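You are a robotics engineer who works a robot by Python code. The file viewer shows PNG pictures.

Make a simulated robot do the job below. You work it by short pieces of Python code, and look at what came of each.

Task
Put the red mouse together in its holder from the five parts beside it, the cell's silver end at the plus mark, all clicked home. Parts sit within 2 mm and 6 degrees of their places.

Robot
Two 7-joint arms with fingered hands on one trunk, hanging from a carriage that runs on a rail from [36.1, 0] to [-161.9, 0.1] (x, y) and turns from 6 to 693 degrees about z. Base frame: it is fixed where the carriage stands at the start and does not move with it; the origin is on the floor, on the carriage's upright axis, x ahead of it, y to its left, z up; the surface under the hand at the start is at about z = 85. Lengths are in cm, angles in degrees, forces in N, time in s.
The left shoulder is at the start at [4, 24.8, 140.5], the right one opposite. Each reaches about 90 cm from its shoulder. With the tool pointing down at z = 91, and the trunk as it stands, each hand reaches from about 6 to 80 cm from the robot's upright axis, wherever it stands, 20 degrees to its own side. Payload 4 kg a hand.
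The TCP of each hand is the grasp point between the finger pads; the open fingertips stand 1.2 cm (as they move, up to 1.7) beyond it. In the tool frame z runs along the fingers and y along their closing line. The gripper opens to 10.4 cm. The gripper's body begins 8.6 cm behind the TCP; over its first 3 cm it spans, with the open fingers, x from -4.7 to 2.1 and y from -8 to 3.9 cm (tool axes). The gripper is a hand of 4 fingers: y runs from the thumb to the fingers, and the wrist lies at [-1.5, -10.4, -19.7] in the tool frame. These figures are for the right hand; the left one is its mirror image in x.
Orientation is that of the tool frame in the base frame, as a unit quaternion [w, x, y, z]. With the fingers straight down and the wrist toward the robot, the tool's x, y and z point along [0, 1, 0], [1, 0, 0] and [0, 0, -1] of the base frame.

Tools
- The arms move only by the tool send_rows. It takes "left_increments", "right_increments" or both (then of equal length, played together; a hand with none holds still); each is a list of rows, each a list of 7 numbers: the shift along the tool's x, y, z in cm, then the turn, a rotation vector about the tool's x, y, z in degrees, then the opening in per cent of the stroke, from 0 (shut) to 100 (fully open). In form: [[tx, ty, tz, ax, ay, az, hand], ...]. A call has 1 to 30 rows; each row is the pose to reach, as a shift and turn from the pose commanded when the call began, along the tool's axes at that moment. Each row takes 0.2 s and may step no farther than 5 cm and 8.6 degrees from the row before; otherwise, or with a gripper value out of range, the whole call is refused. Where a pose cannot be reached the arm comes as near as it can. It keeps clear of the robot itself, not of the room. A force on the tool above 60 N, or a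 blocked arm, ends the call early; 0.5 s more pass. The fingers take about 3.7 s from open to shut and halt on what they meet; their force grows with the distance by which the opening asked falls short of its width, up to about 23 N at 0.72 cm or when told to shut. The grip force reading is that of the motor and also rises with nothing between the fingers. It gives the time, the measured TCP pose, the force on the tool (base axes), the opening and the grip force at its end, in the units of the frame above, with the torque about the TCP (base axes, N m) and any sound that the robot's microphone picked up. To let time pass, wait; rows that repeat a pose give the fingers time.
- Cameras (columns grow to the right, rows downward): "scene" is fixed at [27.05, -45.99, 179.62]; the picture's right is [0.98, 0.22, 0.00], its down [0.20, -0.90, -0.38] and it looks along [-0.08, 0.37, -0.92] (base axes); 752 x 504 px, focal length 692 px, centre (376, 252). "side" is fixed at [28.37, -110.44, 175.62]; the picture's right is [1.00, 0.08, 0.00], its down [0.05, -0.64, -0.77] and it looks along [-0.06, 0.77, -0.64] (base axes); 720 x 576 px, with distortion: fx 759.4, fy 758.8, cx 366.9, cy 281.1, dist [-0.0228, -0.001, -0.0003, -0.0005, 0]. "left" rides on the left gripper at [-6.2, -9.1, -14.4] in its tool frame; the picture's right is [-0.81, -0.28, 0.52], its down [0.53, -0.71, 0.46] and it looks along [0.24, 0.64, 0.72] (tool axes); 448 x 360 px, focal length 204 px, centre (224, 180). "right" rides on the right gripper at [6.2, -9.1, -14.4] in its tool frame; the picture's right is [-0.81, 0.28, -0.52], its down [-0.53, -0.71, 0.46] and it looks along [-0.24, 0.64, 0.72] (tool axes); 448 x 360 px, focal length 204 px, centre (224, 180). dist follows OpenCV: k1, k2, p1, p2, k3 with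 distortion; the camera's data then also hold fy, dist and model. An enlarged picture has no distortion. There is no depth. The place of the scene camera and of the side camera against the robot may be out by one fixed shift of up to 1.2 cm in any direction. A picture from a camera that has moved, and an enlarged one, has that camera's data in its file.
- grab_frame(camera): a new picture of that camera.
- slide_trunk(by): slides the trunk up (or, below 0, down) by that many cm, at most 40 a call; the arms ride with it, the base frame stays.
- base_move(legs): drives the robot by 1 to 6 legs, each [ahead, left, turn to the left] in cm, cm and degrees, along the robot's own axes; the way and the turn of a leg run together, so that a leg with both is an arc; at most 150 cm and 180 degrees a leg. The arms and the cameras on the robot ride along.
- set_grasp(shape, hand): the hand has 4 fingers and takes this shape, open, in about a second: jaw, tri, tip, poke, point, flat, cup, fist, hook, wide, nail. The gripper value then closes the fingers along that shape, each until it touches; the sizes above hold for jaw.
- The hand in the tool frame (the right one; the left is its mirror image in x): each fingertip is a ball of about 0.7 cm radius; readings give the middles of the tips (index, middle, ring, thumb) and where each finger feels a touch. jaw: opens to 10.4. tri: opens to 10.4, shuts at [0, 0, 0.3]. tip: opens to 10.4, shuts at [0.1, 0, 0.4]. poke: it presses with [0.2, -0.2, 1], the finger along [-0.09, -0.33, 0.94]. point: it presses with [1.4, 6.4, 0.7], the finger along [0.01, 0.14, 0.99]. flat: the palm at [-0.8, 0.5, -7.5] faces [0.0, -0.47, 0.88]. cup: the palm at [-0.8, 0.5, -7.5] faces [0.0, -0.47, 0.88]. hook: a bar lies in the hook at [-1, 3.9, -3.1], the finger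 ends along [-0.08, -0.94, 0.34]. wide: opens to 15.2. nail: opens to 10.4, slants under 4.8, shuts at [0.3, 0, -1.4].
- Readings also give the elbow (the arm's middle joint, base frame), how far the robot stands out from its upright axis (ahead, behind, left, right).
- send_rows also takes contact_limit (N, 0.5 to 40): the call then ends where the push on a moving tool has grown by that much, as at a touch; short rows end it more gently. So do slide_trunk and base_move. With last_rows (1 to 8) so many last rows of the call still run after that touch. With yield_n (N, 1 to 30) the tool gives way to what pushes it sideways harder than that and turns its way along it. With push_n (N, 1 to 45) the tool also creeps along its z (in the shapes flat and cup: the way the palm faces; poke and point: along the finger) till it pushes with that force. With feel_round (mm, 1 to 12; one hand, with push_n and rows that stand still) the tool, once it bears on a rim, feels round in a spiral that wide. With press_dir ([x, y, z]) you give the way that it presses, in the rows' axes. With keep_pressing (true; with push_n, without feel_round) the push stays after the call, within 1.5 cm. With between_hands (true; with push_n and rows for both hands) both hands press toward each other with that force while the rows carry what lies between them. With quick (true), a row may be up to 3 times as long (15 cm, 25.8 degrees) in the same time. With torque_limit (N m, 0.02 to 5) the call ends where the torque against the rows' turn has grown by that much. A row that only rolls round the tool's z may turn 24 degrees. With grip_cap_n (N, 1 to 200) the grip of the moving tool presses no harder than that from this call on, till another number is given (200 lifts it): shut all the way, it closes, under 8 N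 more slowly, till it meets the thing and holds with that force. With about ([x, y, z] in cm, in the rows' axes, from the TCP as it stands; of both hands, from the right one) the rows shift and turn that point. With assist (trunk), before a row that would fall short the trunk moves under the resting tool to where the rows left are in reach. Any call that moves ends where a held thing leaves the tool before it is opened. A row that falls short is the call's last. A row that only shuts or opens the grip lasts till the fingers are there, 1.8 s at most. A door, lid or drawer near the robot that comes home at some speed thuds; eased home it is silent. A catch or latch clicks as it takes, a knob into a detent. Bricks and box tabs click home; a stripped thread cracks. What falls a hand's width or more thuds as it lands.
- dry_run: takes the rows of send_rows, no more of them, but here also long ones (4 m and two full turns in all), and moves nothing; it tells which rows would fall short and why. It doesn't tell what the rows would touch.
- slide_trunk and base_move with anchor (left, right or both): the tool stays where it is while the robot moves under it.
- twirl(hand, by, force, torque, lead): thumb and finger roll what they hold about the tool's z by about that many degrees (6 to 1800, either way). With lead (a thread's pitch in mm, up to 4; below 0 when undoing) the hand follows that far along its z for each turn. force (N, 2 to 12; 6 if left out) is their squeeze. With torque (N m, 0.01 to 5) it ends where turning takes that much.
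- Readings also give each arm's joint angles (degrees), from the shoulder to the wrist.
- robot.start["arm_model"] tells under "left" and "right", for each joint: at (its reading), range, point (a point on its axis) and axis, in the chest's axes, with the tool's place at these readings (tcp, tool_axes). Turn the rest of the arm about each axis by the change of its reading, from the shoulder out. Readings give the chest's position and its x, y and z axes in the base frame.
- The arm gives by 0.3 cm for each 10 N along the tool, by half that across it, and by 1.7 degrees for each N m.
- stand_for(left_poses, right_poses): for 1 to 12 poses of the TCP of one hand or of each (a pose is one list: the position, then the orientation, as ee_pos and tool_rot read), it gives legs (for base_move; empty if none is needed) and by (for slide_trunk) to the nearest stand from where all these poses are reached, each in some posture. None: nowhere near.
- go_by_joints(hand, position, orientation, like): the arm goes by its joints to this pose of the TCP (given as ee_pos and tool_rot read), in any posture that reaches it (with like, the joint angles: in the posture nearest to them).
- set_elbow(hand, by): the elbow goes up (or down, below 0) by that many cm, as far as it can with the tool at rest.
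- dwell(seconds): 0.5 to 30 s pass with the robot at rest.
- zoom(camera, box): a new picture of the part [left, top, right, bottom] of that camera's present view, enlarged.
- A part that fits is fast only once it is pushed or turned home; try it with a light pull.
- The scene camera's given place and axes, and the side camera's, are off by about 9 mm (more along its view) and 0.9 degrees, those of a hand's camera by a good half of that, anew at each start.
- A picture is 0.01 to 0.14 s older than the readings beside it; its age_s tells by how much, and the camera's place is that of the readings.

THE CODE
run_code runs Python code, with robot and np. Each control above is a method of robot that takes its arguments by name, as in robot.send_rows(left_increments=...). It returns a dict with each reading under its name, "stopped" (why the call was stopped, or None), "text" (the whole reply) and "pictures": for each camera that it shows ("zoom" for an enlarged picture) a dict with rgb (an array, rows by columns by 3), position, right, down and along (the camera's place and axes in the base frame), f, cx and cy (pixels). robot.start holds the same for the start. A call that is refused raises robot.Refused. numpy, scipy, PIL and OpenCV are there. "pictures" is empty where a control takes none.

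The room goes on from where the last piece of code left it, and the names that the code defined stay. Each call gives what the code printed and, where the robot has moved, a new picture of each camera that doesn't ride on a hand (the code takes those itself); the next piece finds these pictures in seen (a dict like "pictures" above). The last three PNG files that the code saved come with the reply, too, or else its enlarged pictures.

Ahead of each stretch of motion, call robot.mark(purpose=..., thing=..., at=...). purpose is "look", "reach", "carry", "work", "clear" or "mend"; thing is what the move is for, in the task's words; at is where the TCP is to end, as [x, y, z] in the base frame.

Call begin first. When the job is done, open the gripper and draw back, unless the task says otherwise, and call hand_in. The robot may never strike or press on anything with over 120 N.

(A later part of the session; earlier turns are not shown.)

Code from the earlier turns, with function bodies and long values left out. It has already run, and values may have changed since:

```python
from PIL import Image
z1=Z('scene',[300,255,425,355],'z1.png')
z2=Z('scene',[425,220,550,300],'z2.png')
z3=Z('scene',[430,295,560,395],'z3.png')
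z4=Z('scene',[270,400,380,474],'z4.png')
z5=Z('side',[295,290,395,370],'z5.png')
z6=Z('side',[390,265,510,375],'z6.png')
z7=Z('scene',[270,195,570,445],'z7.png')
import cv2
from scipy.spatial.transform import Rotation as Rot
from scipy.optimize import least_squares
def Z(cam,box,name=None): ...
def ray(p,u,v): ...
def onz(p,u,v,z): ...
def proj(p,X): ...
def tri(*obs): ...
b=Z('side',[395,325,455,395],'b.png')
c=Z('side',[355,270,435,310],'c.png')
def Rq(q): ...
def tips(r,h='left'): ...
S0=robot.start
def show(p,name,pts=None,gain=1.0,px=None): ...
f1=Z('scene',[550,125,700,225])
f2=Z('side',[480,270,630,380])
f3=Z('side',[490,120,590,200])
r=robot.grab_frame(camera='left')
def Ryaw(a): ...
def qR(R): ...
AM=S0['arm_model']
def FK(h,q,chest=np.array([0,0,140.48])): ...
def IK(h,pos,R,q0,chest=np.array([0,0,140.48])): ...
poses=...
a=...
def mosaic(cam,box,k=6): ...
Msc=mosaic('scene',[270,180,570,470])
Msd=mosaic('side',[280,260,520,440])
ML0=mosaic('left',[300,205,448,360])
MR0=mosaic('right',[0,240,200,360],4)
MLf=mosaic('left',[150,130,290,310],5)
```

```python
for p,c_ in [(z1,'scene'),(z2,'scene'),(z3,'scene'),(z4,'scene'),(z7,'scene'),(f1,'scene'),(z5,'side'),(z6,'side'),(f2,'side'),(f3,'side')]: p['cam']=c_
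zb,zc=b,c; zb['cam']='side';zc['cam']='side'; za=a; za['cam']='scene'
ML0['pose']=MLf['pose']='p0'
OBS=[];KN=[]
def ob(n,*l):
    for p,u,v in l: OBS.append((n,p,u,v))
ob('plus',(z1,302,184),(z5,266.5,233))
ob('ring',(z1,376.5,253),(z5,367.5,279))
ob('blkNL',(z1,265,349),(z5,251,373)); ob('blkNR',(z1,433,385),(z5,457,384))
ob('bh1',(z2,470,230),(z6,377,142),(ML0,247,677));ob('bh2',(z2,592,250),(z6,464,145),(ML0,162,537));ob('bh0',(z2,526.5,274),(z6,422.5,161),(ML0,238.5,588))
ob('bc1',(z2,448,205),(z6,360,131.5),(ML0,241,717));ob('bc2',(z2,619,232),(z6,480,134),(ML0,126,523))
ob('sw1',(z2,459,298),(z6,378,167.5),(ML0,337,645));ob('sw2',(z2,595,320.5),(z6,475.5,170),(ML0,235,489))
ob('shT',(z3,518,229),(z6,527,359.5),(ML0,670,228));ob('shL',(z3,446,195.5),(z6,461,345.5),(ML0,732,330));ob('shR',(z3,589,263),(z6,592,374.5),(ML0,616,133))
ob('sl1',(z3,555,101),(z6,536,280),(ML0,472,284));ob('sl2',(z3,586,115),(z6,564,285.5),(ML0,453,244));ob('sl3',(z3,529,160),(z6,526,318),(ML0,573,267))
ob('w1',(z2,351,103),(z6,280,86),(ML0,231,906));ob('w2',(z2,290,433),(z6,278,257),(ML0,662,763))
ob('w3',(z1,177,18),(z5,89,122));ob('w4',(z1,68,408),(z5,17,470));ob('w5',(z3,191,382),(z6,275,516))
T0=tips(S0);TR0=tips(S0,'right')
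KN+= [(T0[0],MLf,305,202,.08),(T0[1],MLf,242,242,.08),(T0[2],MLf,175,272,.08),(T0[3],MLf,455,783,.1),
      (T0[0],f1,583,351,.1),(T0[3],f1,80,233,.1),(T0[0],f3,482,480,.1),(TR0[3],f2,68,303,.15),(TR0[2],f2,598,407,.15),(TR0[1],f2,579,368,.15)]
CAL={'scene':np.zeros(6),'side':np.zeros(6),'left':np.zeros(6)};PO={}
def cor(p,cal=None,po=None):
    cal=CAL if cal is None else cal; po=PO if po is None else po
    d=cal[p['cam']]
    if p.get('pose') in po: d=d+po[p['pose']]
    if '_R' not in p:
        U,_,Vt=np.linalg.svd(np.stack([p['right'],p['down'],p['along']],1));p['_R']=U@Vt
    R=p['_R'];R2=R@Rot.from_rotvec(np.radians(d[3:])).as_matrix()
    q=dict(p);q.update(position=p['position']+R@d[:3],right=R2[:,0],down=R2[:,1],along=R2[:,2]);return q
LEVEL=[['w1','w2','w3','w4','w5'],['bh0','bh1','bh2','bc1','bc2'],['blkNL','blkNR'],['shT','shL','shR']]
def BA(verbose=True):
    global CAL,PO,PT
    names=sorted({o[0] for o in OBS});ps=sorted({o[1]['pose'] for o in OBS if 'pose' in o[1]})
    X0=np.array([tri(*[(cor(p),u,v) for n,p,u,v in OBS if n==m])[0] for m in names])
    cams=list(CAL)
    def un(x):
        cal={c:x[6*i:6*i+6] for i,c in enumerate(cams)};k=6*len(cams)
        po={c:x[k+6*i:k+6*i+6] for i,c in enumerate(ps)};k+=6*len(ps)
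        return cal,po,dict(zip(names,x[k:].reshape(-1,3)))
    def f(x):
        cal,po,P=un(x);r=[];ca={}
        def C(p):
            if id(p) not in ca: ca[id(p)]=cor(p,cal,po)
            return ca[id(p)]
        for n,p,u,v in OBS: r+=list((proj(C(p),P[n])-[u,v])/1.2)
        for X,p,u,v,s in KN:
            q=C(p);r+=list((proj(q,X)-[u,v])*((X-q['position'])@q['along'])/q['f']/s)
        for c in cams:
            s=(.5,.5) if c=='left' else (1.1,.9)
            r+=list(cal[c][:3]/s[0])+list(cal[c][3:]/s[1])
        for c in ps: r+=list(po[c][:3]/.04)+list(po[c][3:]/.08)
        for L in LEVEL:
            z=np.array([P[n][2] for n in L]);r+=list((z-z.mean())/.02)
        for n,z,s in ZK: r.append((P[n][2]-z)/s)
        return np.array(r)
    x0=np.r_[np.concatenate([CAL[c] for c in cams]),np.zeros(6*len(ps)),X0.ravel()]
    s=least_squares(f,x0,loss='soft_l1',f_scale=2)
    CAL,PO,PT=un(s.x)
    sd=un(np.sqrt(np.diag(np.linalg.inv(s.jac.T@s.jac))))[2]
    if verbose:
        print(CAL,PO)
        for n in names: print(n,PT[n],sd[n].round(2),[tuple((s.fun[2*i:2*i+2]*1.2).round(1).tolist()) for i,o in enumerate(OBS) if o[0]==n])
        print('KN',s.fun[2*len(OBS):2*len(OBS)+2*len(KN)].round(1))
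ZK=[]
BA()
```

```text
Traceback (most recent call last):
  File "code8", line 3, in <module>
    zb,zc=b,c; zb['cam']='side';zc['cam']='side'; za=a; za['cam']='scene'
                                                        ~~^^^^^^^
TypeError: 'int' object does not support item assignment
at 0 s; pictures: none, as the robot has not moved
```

```python
ML0['pose']=MLf['pose']='p0'
OBS=[];KN=[]
def ob(n,*l):
    for p,u,v in l: OBS.append((n,p,u,v))
ob('plus',(z1,302,184),(z5,266.5,233))
ob('ring',(z1,376.5,253),(z5,367.5,279))
ob('blkNL',(z1,265,349),(z5,251,373)); ob('blkNR',(z1,433,385),(z5,457,384))
ob('bh1',(z2,470,230),(z6,377,142),(ML0,247,677));ob('bh2',(z2,592,250),(z6,464,145),(ML0,162,537));ob('bh0',(z2,526.5,274),(z6,422.5,161),(ML0,238.5,588))
ob('bc1',(z2,448,205),(z6,360,131.5),(ML0,241,717));ob('bc2',(z2,619,232),(z6,480,134),(ML0,126,523))
ob('sw1',(z2,459,298),(z6,378,167.5),(ML0,337,645));ob('sw2',(z2,595,320.5),(z6,475.5,170),(ML0,235,489))
ob('shT',(z3,518,229),(z6,527,359.5),(ML0,670,228));ob('shL',(z3,446,195.5),(z6,461,345.5),(ML0,732,330));ob('shR',(z3,589,263),(z6,592,374.5),(ML0,616,133))
ob('sl1',(z3,555,101),(z6,536,280),(ML0,472,284));ob('sl2',(z3,586,115),(z6,564,285.5),(ML0,453,244));ob('sl3',(z3,529,160),(z6,526,318),(ML0,573,267))
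ob('w1',(z2,351,103),(z6,280,86),(ML0,231,906));ob('w2',(z2,290,433),(z6,278,257),(ML0,662,763))
ob('w3',(z1,177,18),(z5,89,122));ob('w4',(z1,68,408),(z5,17,470));ob('w5',(z3,191,382),(z6,275,516))
T0=tips(S0);TR0=tips(S0,'right')
KN+= [(T0[0],MLf,305,202,.08),(T0[1],MLf,242,242,.08),(T0[2],MLf,175,272,.08),(T0[3],MLf,455,783,.1),
      (T0[0],f1,583,351,.1),(T0[3],f1,80,233,.1),(T0[0],f3,482,480,.1),(TR0[3],f2,68,303,.15),(TR0[2],f2,598,407,.15),(TR0[1],f2,579,368,.15)]
CAL={'scene':np.zeros(6),'side':np.zeros(6),'left':np.zeros(6)};PO={}
def cor(p,cal=None,po=None):
    cal=CAL if cal is None else cal; po=PO if po is None else po
    d=cal[p['cam']]
    if p.get('pose') in po: d=d+po[p['pose']]
    if '_R' not in p:
        U,_,Vt=np.linalg.svd(np.stack([p['right'],p['down'],p['along']],1));p['_R']=U@Vt
    R=p['_R'];R2=R@Rot.from_rotvec(np.radians(d[3:])).as_matrix()
    q=dict(p);q.update(position=p['position']+R@d[:3],right=R2[:,0],down=R2[:,1],along=R2[:,2]);return q
LEVEL=[['w1','w2','w3','w4','w5'],['bh0','bh1','bh2','bc1','bc2'],['blkNL','blkNR'],['shT','shL','shR']]
def BA(verbose=True):
    global CAL,PO,PT
    names=sorted({o[0] for o in OBS});ps=sorted({o[1]['pose'] for o in OBS if 'pose' in o[1]})
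    X0=np.array([tri(*[(cor(p),u,v) for n,p,u,v in OBS if n==m])[0] for m in names])
    cams=list(CAL)
    def un(x):
        cal={c:x[6*i:6*i+6] for i,c in enumerate(cams)};k=6*len(cams)
        po={c:x[k+6*i:k+6*i+6] for i,c in enumerate(ps)};k+=6*len(ps)
        return cal,po,dict(zip(names,x[k:].reshape(-1,3)))
    def f(x):
        cal,po,P=un(x);r=[];ca={}
        def C(p):
            if id(p) not in ca: ca[id(p)]=cor(p,cal,po)
            return ca[id(p)]
        for n,p,u,v in OBS: r+=list((proj(C(p),P[n])-[u,v])/1.2)
        for X,p,u,v,s in KN:
            q=C(p);r+=list((proj(q,X)-[u,v])*((X-q['position'])@q['along'])/q['f']/s)
        for c in cams:
            s=(.5,.5) if c=='left' else (1.1,.9)
            r+=list(cal[c][:3]/s[0])+list(cal[c][3:]/s[1])
        for c in ps: r+=list(po[c][:3]/.04)+list(po[c][3:]/.08)
        for L in LEVEL:
            z=np.array([P[n][2] for n in L]);r+=list((z-z.mean())/.02)
        for n,z,s in ZK: r.append((P[n][2]-z)/s)
        return np.array(r)
    x0=np.r_[np.concatenate([CAL[c] for c in cams]),np.zeros(6*len(ps)),X0.ravel()]
    s=least_squares(f,x0,loss='soft_l1',f_scale=2)
    CAL,PO,PT=un(s.x)
    sd=un(np.sqrt(np.diag(np.linalg.inv(s.jac.T@s.jac))))[2]
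    if verbose:
        print(CAL,PO)
        for n in names: print(n,PT[n],sd[n].round(2),[tuple((s.fun[2*i:2*i+2]*1.2).round(1).tolist()) for i,o in enumerate(OBS) if o[0]==n])
        print('KN',s.fun[2*len(OBS):2*len(OBS)+2*len(KN)].round(1))
ZK=[]
BA()
```

```text
{'scene': array([ 0.166,  0.074, -0.438, -0.057, -0.473, -0.173]), 'side': array([-0.143,  0.783,  0.568,  0.116,  0.291, -0.178]), 'left': array([ 0.517, -0.102, -0.611, -0.338,  0.085, -0.218])} {'p0': array([ 0.003, -0.001, -0.003, -0.008,  0.002, -0.005])}
bc1 [35.772 -4.226 85.151] [0.12 0.16 0.22] [(0.7, -0.2), (-0.4, 0.2), (0.2, 0.1)]
bc2 [39.937 -4.017 85.152] [0.12 0.16 0.22] [(-0.7, -0.2), (0.0, 0.2), (-0.2, -0.5)]
bh0 [37.922 -5.605 85.149] [0.12 0.16 0.22] [(0.5, -0.2), (0.1, -0.1), (0.4, 0.2)]
bh1 [36.382 -4.769 85.154] [0.12 0.16 0.22] [(-0.2, -0.2), (0.4, 0.7), (-0.1, 0.2)]
bh2 [39.381 -4.628 85.149] [0.12 0.16 0.22] [(0.1, -0.2), (0.4, -0.2), (0.4, 0.1)]
blkNL [ 15.639 -20.475  86.236] [0.18 0.17 0.21] [(0.4, 0.1), (-0.4, -0.1)]
blkNR [ 20.422 -20.446  86.236] [0.17 0.16 0.21] [(-0.1, -0.0), (0.1, 0.0)]
plus [ 15.438 -15.441  85.974] [0.18 0.17 0.23] [(-0.1, -0.0), (0.1, 0.0)]
ring [ 18.009 -17.036  86.168] [0.17 0.17 0.22] [(0.2, 0.0), (-0.1, -0.0)]
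shL [ 38.763 -16.889  87.135] [0.12 0.14 0.18] [(-0.1, -0.0), (0.4, 0.1), (0.0, 0.1)]
shR [ 42.84  -17.898  87.135] [0.11 0.14 0.18] [(-0.1, -0.2), (-0.4, 0.3), (-0.1, -0.3)]
shT [ 40.809 -17.372  87.133] [0.11 0.14 0.18] [(-0.5, -0.7), (-0.5, 0.2), (-0.0, -0.9)]
sl1 [ 41.304 -13.542  87.11 ] [0.11 0.14 0.18] [(0.2, 0.2), (1.0, -0.1), (0.2, 0.7)]
sl2 [ 42.175 -13.762  87.135] [0.11 0.14 0.18] [(-0.5, 0.1), (0.4, -0.1), (-0.1, -0.1)]
sl3 [ 40.852 -15.385  87.105] [0.11 0.14 0.18] [(0.4, 0.4), (-0.7, -0.2), (-0.1, -0.0)]
sw1 [36.345 -6.879 85.828] [0.12 0.15 0.21] [(0.3, -0.1), (0.6, 0.2), (0.2, 0.4)]
sw2 [39.637 -6.732 85.83 ] [0.12 0.15 0.21] [(0.5, -0.0), (0.1, 0.1), (0.2, 0.3)]
w1 [32.97  -2.121 85.262] [0.13 0.17 0.21] [(-0.2, 0.6), (-0.6, 0.3), (-0.6, -0.0)]
w2 [ 32.974 -11.004  85.256] [0.13 0.15 0.21] [(-0.4, 0.8), (-0.6, -1.3), (-0.3, -0.3)]
w3 [ 10.545 -11.036  85.257] [0.2  0.19 0.21] [(-0.5, 0.1), (0.4, -0.2)]
w4 [ 10.537 -23.085  85.26 ] [0.21 0.18 0.21] [(-0.1, -0.3), (0.1, 0.3)]
w5 [ 32.998 -23.074  85.257] [0.14 0.15 0.21] [(0.0, 0.2), (-0.1, -0.4)]
KN [-0.6  0.5  1.6 -0.2 -0.4 -0.7  0.   0.3 -0.7  0.1  1.1 -0.2 -0.8 -0.6  0.3  0.1 -0.2  0.7  0.5 -0. ]
at 0 s; pictures: none, as the robot has not moved
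```

```python
def crop(p,X,half,size=900,asp=1.0):
    q=cor(p);u,v=proj(q,X);dist=(np.array(X)-q['position'])@q['along'];h=half*p['f']/dist;s=size/(2*h)
    M={k:p[k] for k in p if k not in('rgb','fy')};H=int(size*asp)
    M.update(f=p['f']*s,cx=(p['cx']-u)*s+size/2,cy=(p['cy']-v)*s+H/2)
    A=np.array([[s,0,M['cx']-.5-s*(p['cx']-.5)],[0,s,M['cy']-.5-s*(p['cy']-.5)]])
    M['rgb']=cv2.warpAffine(p['rgb'],A,(size,H),flags=cv2.INTER_CUBIC);return M
def T(*obs): return tri(*[(cor(p),u,v) for p,u,v in obs])
def OZ(p,u,v,z): return onz(cor(p),u,v,z)
B1=crop(Msc,[18,-17,86.2],5.8,1300,.62);B2=crop(Msd,[18,-17,86.2],5.8,1300,.55)
show(B1,'a.png',gain=1.7);show(B2,'b.png',gain=1.7)
L1=crop(Msc,[31.1,-18.7,85.5],1.5,500);L2=crop(Msd,[31.1,-18.7,85.5],1.5,500)
Image.fromarray(np.hstack([show(L1,None,gain=1.5),show(L2,None,gain=1.5)])).save('c.png')
```

```text
at 0 s; pictures: a.png, b.png, c.png
```

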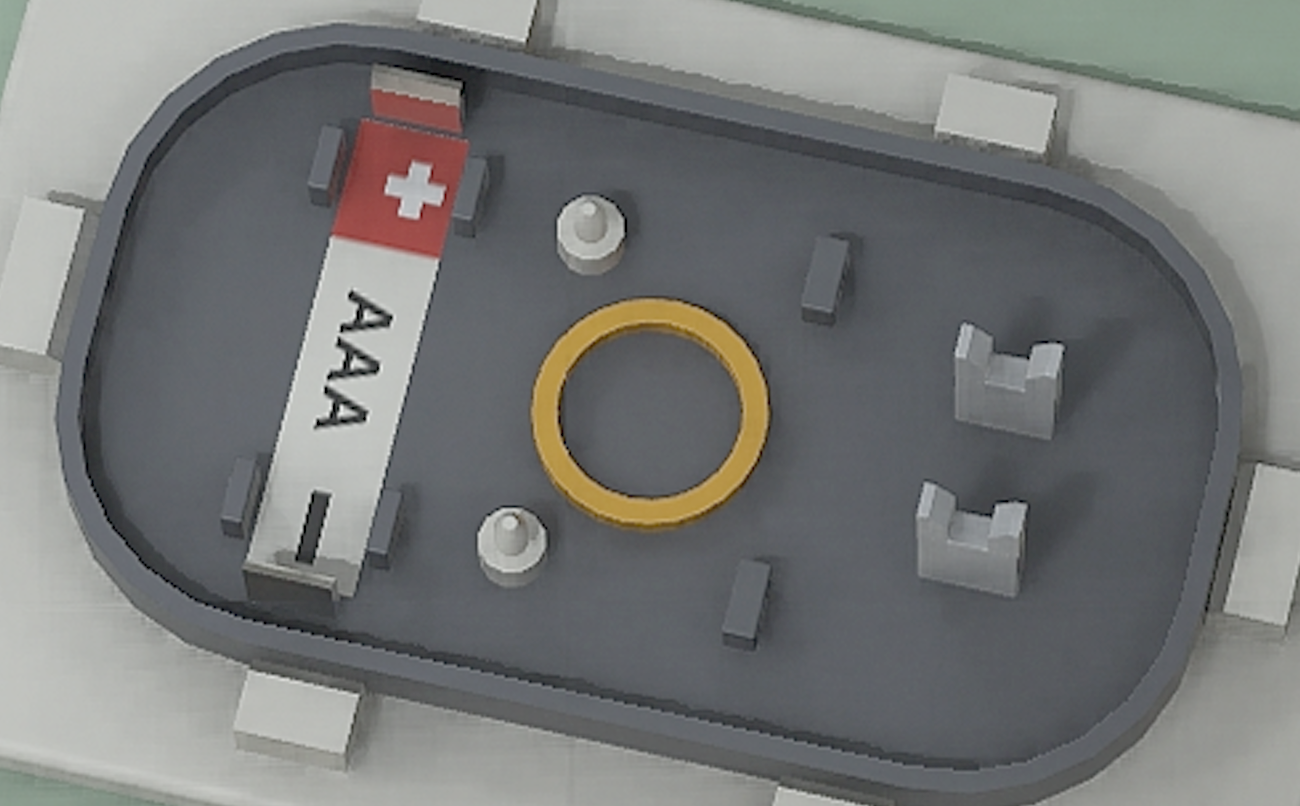

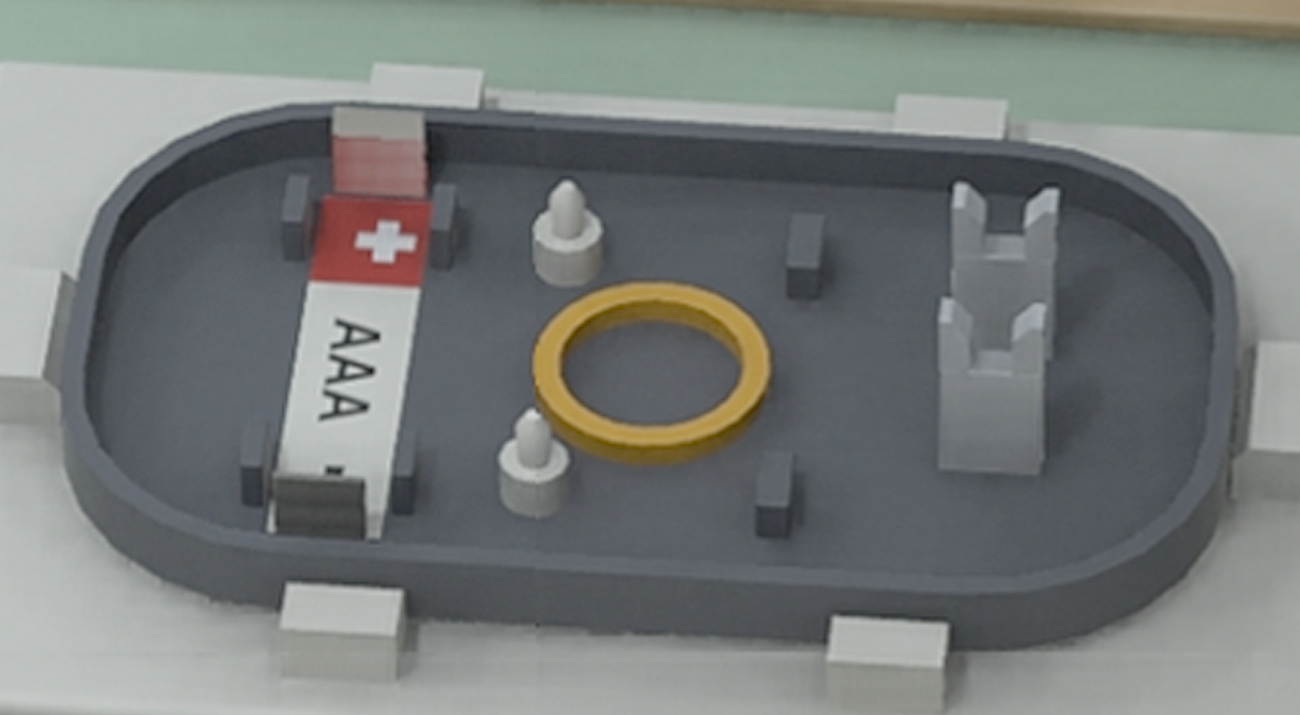

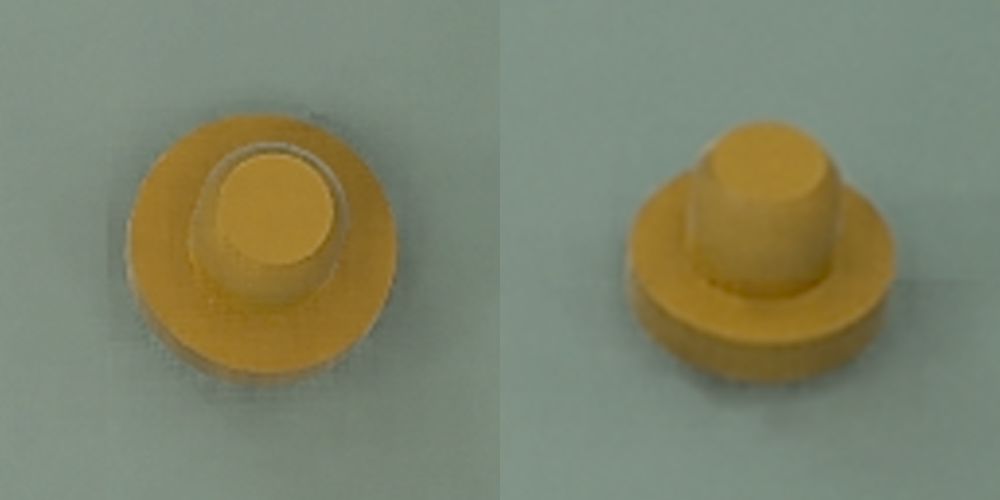

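```python
F={'pinA_sh':((591,231),(567,233)),'pinA_tip':((591,203),(568,183)),'pinB_sh':((512,541),(534,461)),'pinB_tip':((511,517),(533,411)),
'restA':((827,273),(806,239)),'restB':((747,598),(775,477)),'ring':((651,411),(652,364)),
'forkA_floor':((1007,371),(1005,249)),'forkB_floor':((970,528),(993,363)),'fAl':((966,337),(961,194)),'fAr':((1055,358),(1050,199)),'fBl':((928,495),(947,308)),'fBr':((1018,516),(1037,312)),
'gA_l':((327,157),(297,199)),'gA_r':((471,189),(444,209)),'gB_l':((241,488),(254,445)),'gB_r':((386,522),(404,454)),
'conP_l':((374,68),(333,108)),'conP_r':((462,83),(424,112)),'conM_l':((246,562),(275,474)),'conM_r':((334,582),(364,478)),
'redl':((331,235),(309,281)),'redr':((440,259),(420,287))}
for k,(u,v) in F.items(): print(k,T((B1,*u),(B2,*v)))
print('lens top',T((L1,275,208),(L2,267,161)),'flange',T((L1,263,244),(L2,262,251)))
print('ring in',np.linalg.norm(OZ(B1,559,411,86.17)-OZ(B1,743,411,86.17)),'out',np.linalg.norm(OZ(B1,533,411,86.17)-OZ(B1,769,411,86.17)))
print('flange d',(397-130)*3/500,'post',(348-193)*3/500,(333-217)*3/500)
for z in [86.4,86.5,86.6]:
    print(z,OZ(B1,700,91,z),OZ(B2,700,121,z),OZ(B1,600,720,z),OZ(B2,600,569,z),OZ(B1,88,280,z),OZ(B1,1228,500,z))
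W1=crop(Msc,[28.9,-6.7,87],2.2,600);W2=crop(Msd,[28.9,-6.7,87],2.2,600)
Image.fromarray(np.hstack([show(W1,None,gain=2),show(W2,None,gain=2)])).save('a.png')
C1=crop(Msc,[17.1,-36,85.5],2.8,600);C2=crop(Msd,[17.1,-36,85.5],2.8,600)
Image.fromarray(np.hstack([show(C1,None,gain=1.3),show(C2,None,gain=1.3)])).save('b.png')
D1=crop(Msc,[37.9,-5.8,85.2],2.8,600);D2=crop(Msd,[37.9,-5.8,85.2],2.8,600)
Image.fromarray(np.hstack([show(D1,None,gain=1.8),show(D2,None,gain=1.8)])).save('c.png')
```

```text
pinA_sh (array([ 17.119, -15.588,  86.341]), [0.006, 0.006])
pinA_tip (array([ 17.122, -15.507,  86.878]), [0.0, 0.0])
pinB_sh (array([ 17.121, -18.565,  86.346]), [0.004, 0.004])
pinB_tip (array([ 17.119, -18.518,  86.909]), [0.002, 0.002])
restA (array([ 19.272, -15.513,  86.364]), [0.007, 0.007])
restB (array([ 19.27 , -18.624,  86.376]), [0.001, 0.001])
ring (array([ 18.024, -17.066,  86.184]), [0.0, 0.0])
forkA_floor (array([ 21.11 , -16.293,  87.104]), [0.009, 0.009])
forkB_floor (array([ 21.115, -17.781,  87.109]), [0.014, 0.014])
fAl (array([ 20.721, -16.261,  87.709]), [0.0, 0.0])
fAr (array([ 21.522, -16.284,  87.73 ]), [0.006, 0.006])
fBl (array([ 20.718, -17.754,  87.715]), [0.001, 0.001])
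fBr (array([ 21.522, -17.778,  87.75 ]), [0.006, 0.006])
gA_l (array([ 14.661, -15.47 ,  86.462]), [0.001, 0.001])
gA_r (array([ 15.992, -15.473,  86.444]), [0.002, 0.002])
gB_l (array([ 14.655, -18.642,  86.419]), [0.008, 0.008])
gB_r (array([ 15.99 , -18.669,  86.44 ]), [0.006, 0.006])
conP_l (array([ 14.917, -14.696,  86.885]), [0.01, 0.01])
conP_r (array([ 15.728, -14.651,  86.859]), [0.0, 0.0])
conM_l (array([ 14.932, -19.413,  86.823]), [0.005, 0.005])
conM_r (array([ 15.728, -19.426,  86.849]), [0.003, 0.003])
redl (array([ 14.816, -16.026,  85.984]), [0.004, 0.004])
redr (array([ 15.825, -16.033,  85.993]), [0.0, 0.0])
lens top (array([ 31.168, -18.603,  86.153]), [0.003, 0.003]) flange (array([ 31.173, -18.624,  85.424]), [0.001, 0.001])
ring in 1.6421467171794866 out 2.106231663355393
flange d 1.602 post 0.93 0.696
86.4 [ 17.779 -14.096  86.4  ] [ 18.17  -14.064  86.4  ] [ 18.265 -20.007  86.4  ] [ 17.85  -19.934  86.4  ] [ 12.849 -17.053  86.4  ] [ 23.228 -16.805  86.4  ]
86.5 [ 17.79 -14.13  86.5 ] [ 18.181 -14.173  86.5  ] [ 18.275 -20.035  86.5  ] [ 17.862 -20.036  86.5  ] [ 12.865 -17.084  86.5  ] [ 23.232 -16.836  86.5  ]
86.6 [ 17.8   -14.164  86.6  ] [ 18.193 -14.283  86.6  ] [ 18.285 -20.063  86.6  ] [ 17.874 -20.139  86.6  ] [ 12.88  -17.115  86.6  ] [ 23.237 -16.867  86.6  ]
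at 0 s; pictures: a.png, b.png, c.png
```

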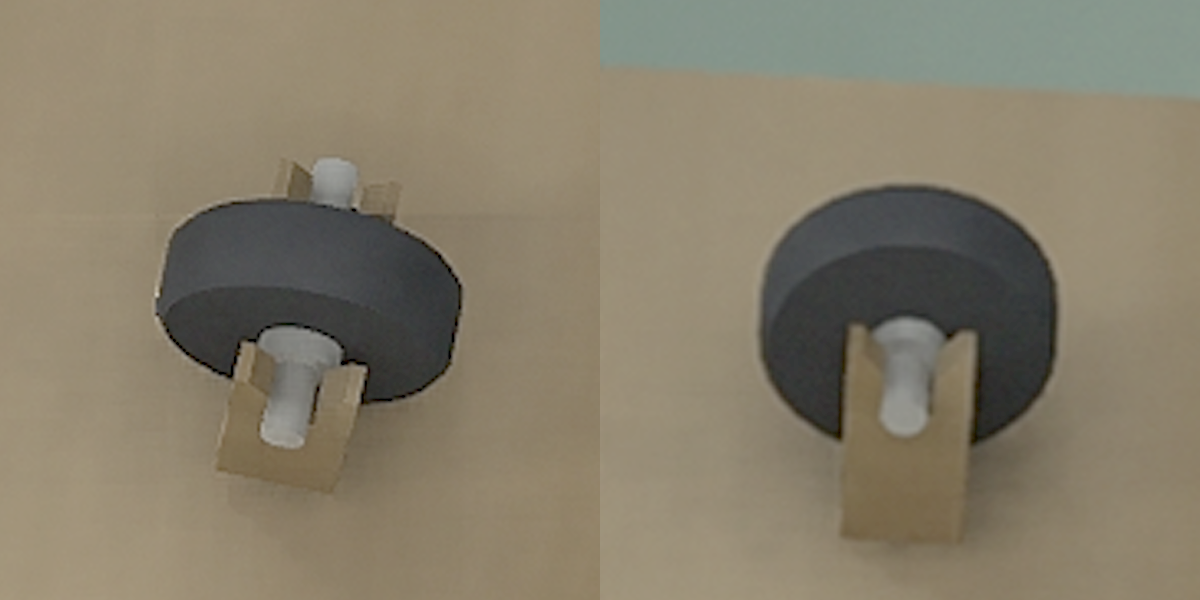

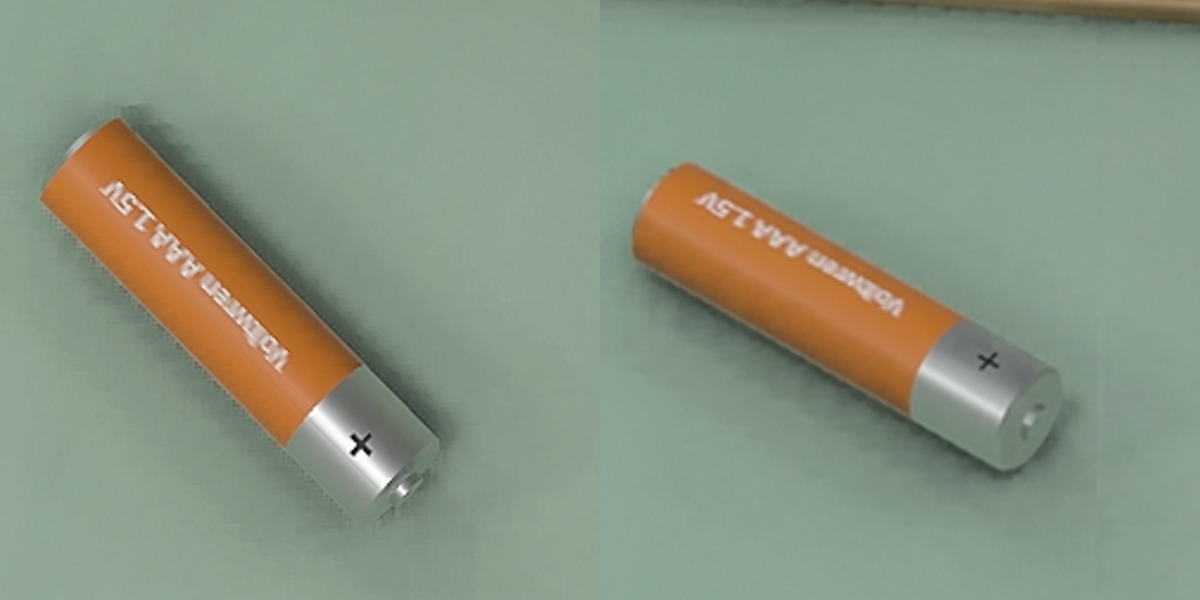

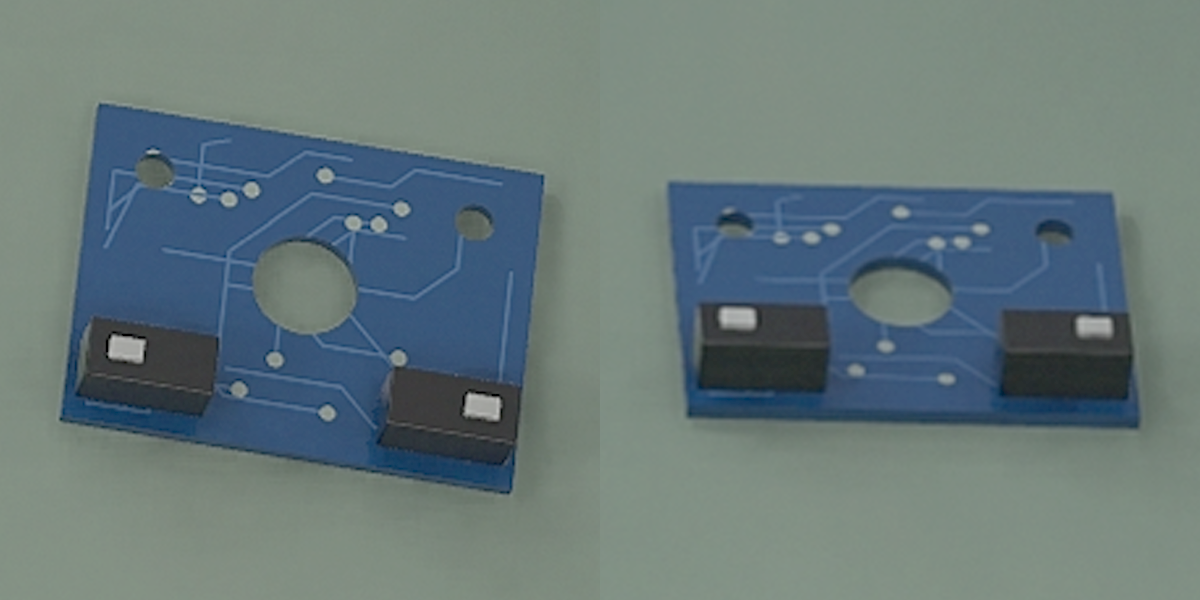

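```python
from scipy.spatial.transform import Slerp
from scipy.interpolate import PchipInterpolator
ST={'p':np.array(S0['left_ee_pos'],float),'R':Rq(S0['left_tool_rot']),'g':100.}
LOG=[];last=S0
def rep(r):
    global last
    last=r;R=Rq(r['left_tool_rot'])
    print('t',r['time'],'stop:',r['stopped'],'| pos',r['left_ee_pos'],'cmd',ST['p'].round(2),'rot err',np.degrees(Rot.from_matrix(R@ST['R'].T).as_rotvec()).round(2),'F',r['left_ft_force'],'M',r['left_wrist_torque'],'w',r['left_width'],'gf',r['left_grip_force'])
    skip=('time','left_ee','left_tool','left_ft_force:','left_wrist_torque:','left_width','left_grip_force','right_','trunk','robot x','stands','chest axes','left_shape')
    print('   ',' | '.join(l for l in r['text'].split('\n') if not l.startswith(skip)))
    LOG.append(({k:v for k,v in r.items() if k!='pictures'},dict(ST)))
def mkrows(P):
    return [[*map(float,ST['R'].T@(p-ST['p'])),*map(float,np.degrees(Rot.from_matrix(ST['R'].T@R).as_rotvec())),float(g)] for p,R,g in P]
def send(P,**kw):
    r=robot.send_rows(left_increments=mkrows(P),**kw)
    ST.update(p=np.array(P[-1][0],float),R=P[-1][1],g=P[-1][2])
    if r['stopped'] or 'push_n' in kw or 'yield_n' in kw:
        m=np.array(r['left_ee_pos'],float)
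        if 'feel_round' in kw or 'yield_n' in kw: ST['p']=m
        else: ST['p']=np.array([ST['p'][0],ST['p'][1],m[2]])
    rep(r);return r
def path(way,R=None,g=None,n=None,v=2.2,w=5.5,rs=(0,1),gs=(0,1)):
    pts=np.array([ST['p']]+[np.array(x,float) for x in way]);R=ST['R'] if R is None else R;g=ST['g'] if g is None else g
    d=np.r_[0,np.cumsum(np.maximum(np.linalg.norm(np.diff(pts,axis=0),axis=1),1e-6))]
    rv=Rot.from_matrix(ST['R'].T@R).as_rotvec();ang=np.degrees(np.linalg.norm(rv))
    if n is None: n=int(min(30,max(3,np.ceil(d[-1]/v),np.ceil(ang/w/(rs[1]-rs[0])))))
    f=PchipInterpolator(d/d[-1],pts);sm=lambda t:(lambda t:t*t*(3-2*t))(np.clip(t,0,1))
    return [(f(sm(t)),ST['R']@Rot.from_rotvec(rv*sm((t-rs[0])/(rs[1]-rs[0]))).as_matrix(),ST['g']+(g-ST['g'])*np.clip((t-gs[0])/(gs[1]-gs[0]),0,1)) for t in np.arange(1,n+1)/n]
G=lambda cm:100*cm/10.4
NP=[0]
def look(cam,X,half,size=600):
    base=robot.grab_frame(camera=cam)['pictures'][cam];base['cam']=cam;q=cor(base)
    u,v=proj(q,X);h=half*q['f']/((np.array(X)-q['position'])@q['along']);H,W=base['rgb'].shape[:2]
    h2=max(h*1.05,H/12);w2=h2*W/H
    u=np.clip(u,w2,W-w2);v=np.clip(v,h2,H-h2)
    p=Z(cam,[u-w2,v-h2,u+w2,v+h2]);p['cam']=cam
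    if cam=='left': p['pose']='t%.2f'%last['time']
    return crop(p,X,half,size)
def look3(X,half,pts=None,gain=1.6,size=800,cams=('scene','side','left')):
    o=[look(c,X,half,size) for c in cams]
    for p,n in zip(o,'abc'): show(cor(p),n+'.png',pts,gain)
    return o
LENS=np.array([31.17,-18.61,85.0])
tgt=[31.17,-18.31,87.6]
P=path([[32.2,-17.3,92],tgt],Ryaw(0),G(2.2),n=17,gs=(0,.9))
print(robot.dry_run(left_increments=mkrows(P))['text'])
robot.mark(purpose='reach',thing='lens',at=[31.17,-18.31,84.9])
rep(robot.set_grasp(shape='nail',hand='left'))
r=send(P)
print(tips(r))
V1=look3([31.17,-18.6,87.6],3.8,tips(r))
print(V1[2]['position']-np.array(r['left_ee_pos']))
```

```text
every row is in reach
left fingertips at the last pose, as now bent (base frame): [[37.0, -18.9, 87.3], [37.1, -17.2, 87.2], [37.2, -15.5, 87.6], [25.3, -18.3, 87.4]]
t 0.9 stop: None | pos [45.86, -2.0, 107.59] cmd [ 45.86  -1.99 107.58] rot err [0. 0. 0.] F [0.3, 0.0, 0.3] M [0.01, 0.02, 0.0] w 10.33 gf 0.1
    left_fingertips: [[-0.09, 5.8, 0.33], [0.95, -0.4, -4.25], [2.45, -0.81, -5.1], [0.05, -5.92, 0.25]] | left_joint angles: [25.6, 8.4, -51.7, 113.1, -3.8, -99.5, 51.5] | left_elbow: [19.86, 27.04, 111.78] | chest position: [-0.03, 0.02, 140.48]
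t 4.8 stop: None | pos [31.38, -18.18, 87.68] cmd [ 31.17 -18.31  87.6 ] rot err [0. 0. 0.] F [-0.3, -0.4, -0.8] M [0.0, -0.02, 0.0] w 2.02 gf 0.2
    left_fingertips: [[-0.35, 1.44, -1.49], [0.86, -0.47, -4.92], [2.51, -0.63, -5.72], [-0.24, -1.82, -1.55]] | left_joint angles: [25.1, -6.4, -88.1, 80.2, -12.2, -86.2, 88.9] | left_elbow: [17.35, 18.13, 111.75] | left joints allow a turn about the tool's z of: [100.0, 0.0] | chest position: [-0.03, 0.02, 140.51]
[[ 32.82 -18.53  89.17]
 [ 30.91 -17.32  92.6 ]
 [ 30.75 -15.67  93.4 ]
 [ 29.56 -18.42  89.23]]
[-9.03 -6.19 14.3 ]
at 5 s; pictures: scene, side, a.png, b.png, c.png
```

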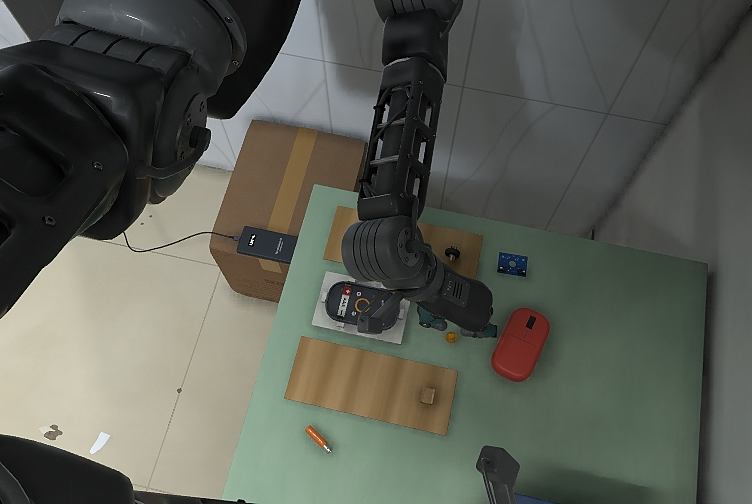

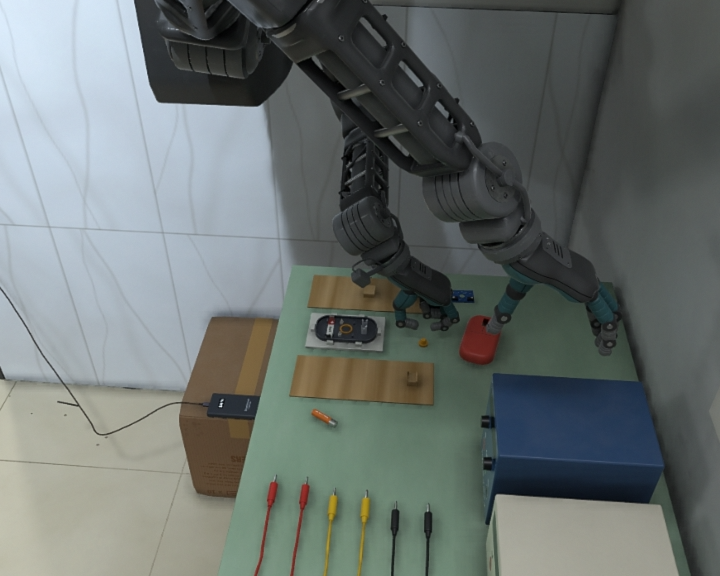

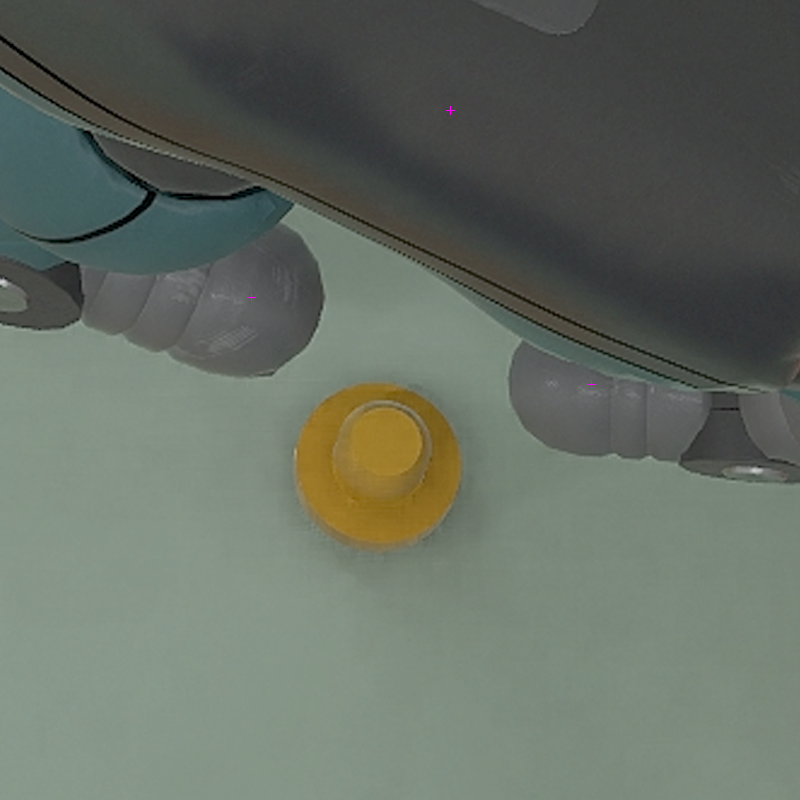

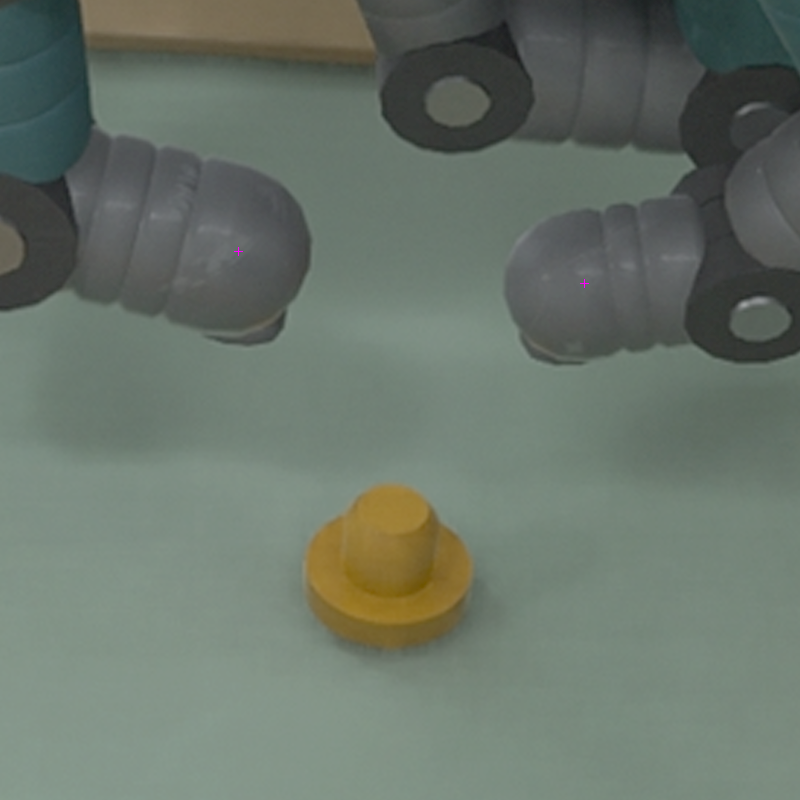

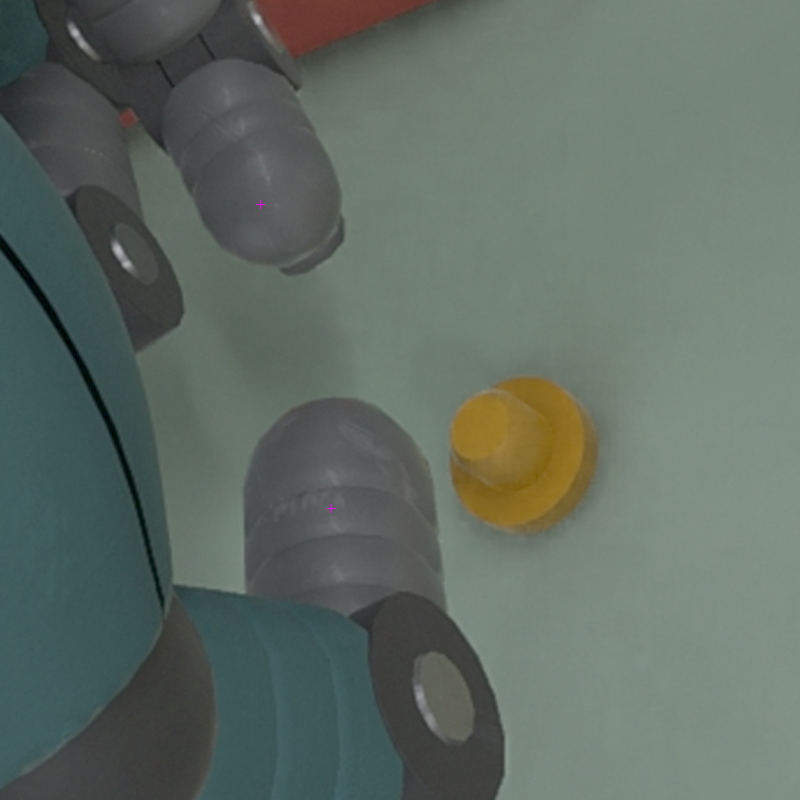

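```python
R1=last
ML1=mosaic('left',[200,60,448,360],4);ML1['pose']=V1[2]['pose']
show(cor(ML1),'a.png',None,1.6)
print({n:proj(cor(ML1),X).round(0).tolist() for n,X in PT.items()})
ST['p']=np.array(last['left_ee_pos'],float)
def dry(l):
    t=robot.dry_run(left_increments=mkrows([(np.array(p,float),Ryaw(a),20) for p,a in l]))['text'];print(l,'\n  ',t)
dry([((25,-17,90),-45),((18,-17,90),-90),((18,-17,85.8),-90)])
dry([((25,-17,90),45),((18,-17,90),90),((18,-17,85.8),90)])
dry([((35,-10,92),-90),((38,-5.6,90),-177),((38,-5.6,84.5),-177)])
dry([((18,-17,90),-90),((17,-36,90),-122),((17,-36,85.8),-122)])
dry([((15.3,-17,90),0),((15.3,-17,86),0)])
dry([((28.9,-6.7,90),0),((28.9,-6.7,87),0),((21.1,-17,90),0),((21.1,-17,87),0)])
```

```text
{'bc1': [-272.0, 750.0], 'bc2': [-275.0, 644.0], 'bh0': [-243.0, 672.0], 'bh1': [-261.0, 725.0], 'bh2': [-263.0, 649.0], 'blkNL': [680.0, 1798.0], 'blkNR': [436.0, 1219.0], 'plus': [286.0, 1866.0], 'ring': [304.0, 1524.0], 'shL': [-23.0, 445.0], 'shR': [-21.0, 340.0], 'shT': [-22.0, 391.0], 'sl1': [-118.0, 447.0], 'sl2': [-116.0, 425.0], 'sl3': [-72.0, 425.0], 'sw1': [-231.0, 690.0], 'sw2': [-236.0, 607.0], 'w1': [-325.0, 865.0], 'w2': [-107.0, 734.0], 'w3': [141.0, 2707.0], 'w4': [1608.0, 2960.0], 'w5': [265.0, 509.0]}
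[((25, -17, 90), -45), ((18, -17, 90), -90), ((18, -17, 85.8), -90)] 
   every row is in reach
left fingertips at the last pose, as now bent (base frame): [[17.6, -18.6, 87.2], [18.8, -16.7, 90.6], [20.4, -16.4, 91.4], [17.7, -15.3, 87.3]]
[((25, -17, 90), 45), ((18, -17, 90), 90), ((18, -17, 85.8), 90)] 
   left hand would fall short: row 1, 2, 3 (row 1: the arm would meet the robot's body; short by 1.7 cm and 12.0 degrees; no clear posture reaches the last pose from here; it does with the tool turned by [-30.0, 0.0, 0.0] degrees about the base axes; with assist the robot looks for a place from which the rows are in reach)
left fingertips at the last pose, as now bent (base frame): [[18.2, -15.6, 87.2], [17.0, -17.5, 90.6], [15.4, -17.8, 91.4], [18.1, -18.9, 87.3]]
[((35, -10, 92), -90), ((38, -5.6, 90), -177), ((38, -5.6, 84.5), -177)] 
   every row is in reach
left fingertips at the last pose, as now bent (base frame): [[36.3, -5.5, 85.9], [38.3, -6.6, 89.3], [38.7, -8.1, 90.1], [39.6, -5.4, 86.0]]
[((18, -17, 90), -90), ((17, -36, 90), -122), ((17, -36, 85.8), -122)] 
   left hand would fall short: row 2, 3 (row 2: the arm would meet the robot's body; short by 4.4 cm and 7.0 degrees; no clear posture reaches the last pose from here; with assist the robot looks for a place from which the rows are in reach)
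left fingertips at the last pose, as now bent (base frame): [[15.8, -37.2, 87.2], [17.8, -36.2, 90.6], [19.3, -36.8, 91.4], [17.6, -34.5, 87.3]]
[((15.3, -17, 90), 0), ((15.3, -17, 86), 0)] 
   every row is in reach
left fingertips at the last pose, as now bent (base frame): [[16.7, -17.4, 87.4], [14.8, -16.2, 90.8], [14.5, -14.6, 91.6], [13.4, -17.3, 87.5]]
[((28.9, -6.7, 90), 0), ((28.9, -6.7, 87), 0), ((21.1, -17, 90), 0), ((21.1, -17, 87), 0)] 
   every row is in reach
left fingertips at the last pose, as now bent (base frame): [[22.5, -17.4, 88.4], [20.6, -16.2, 91.8], [20.3, -14.6, 92.6], [19.2, -17.3, 88.5]]
at 5 s; pictures: scene, side, a.png
```

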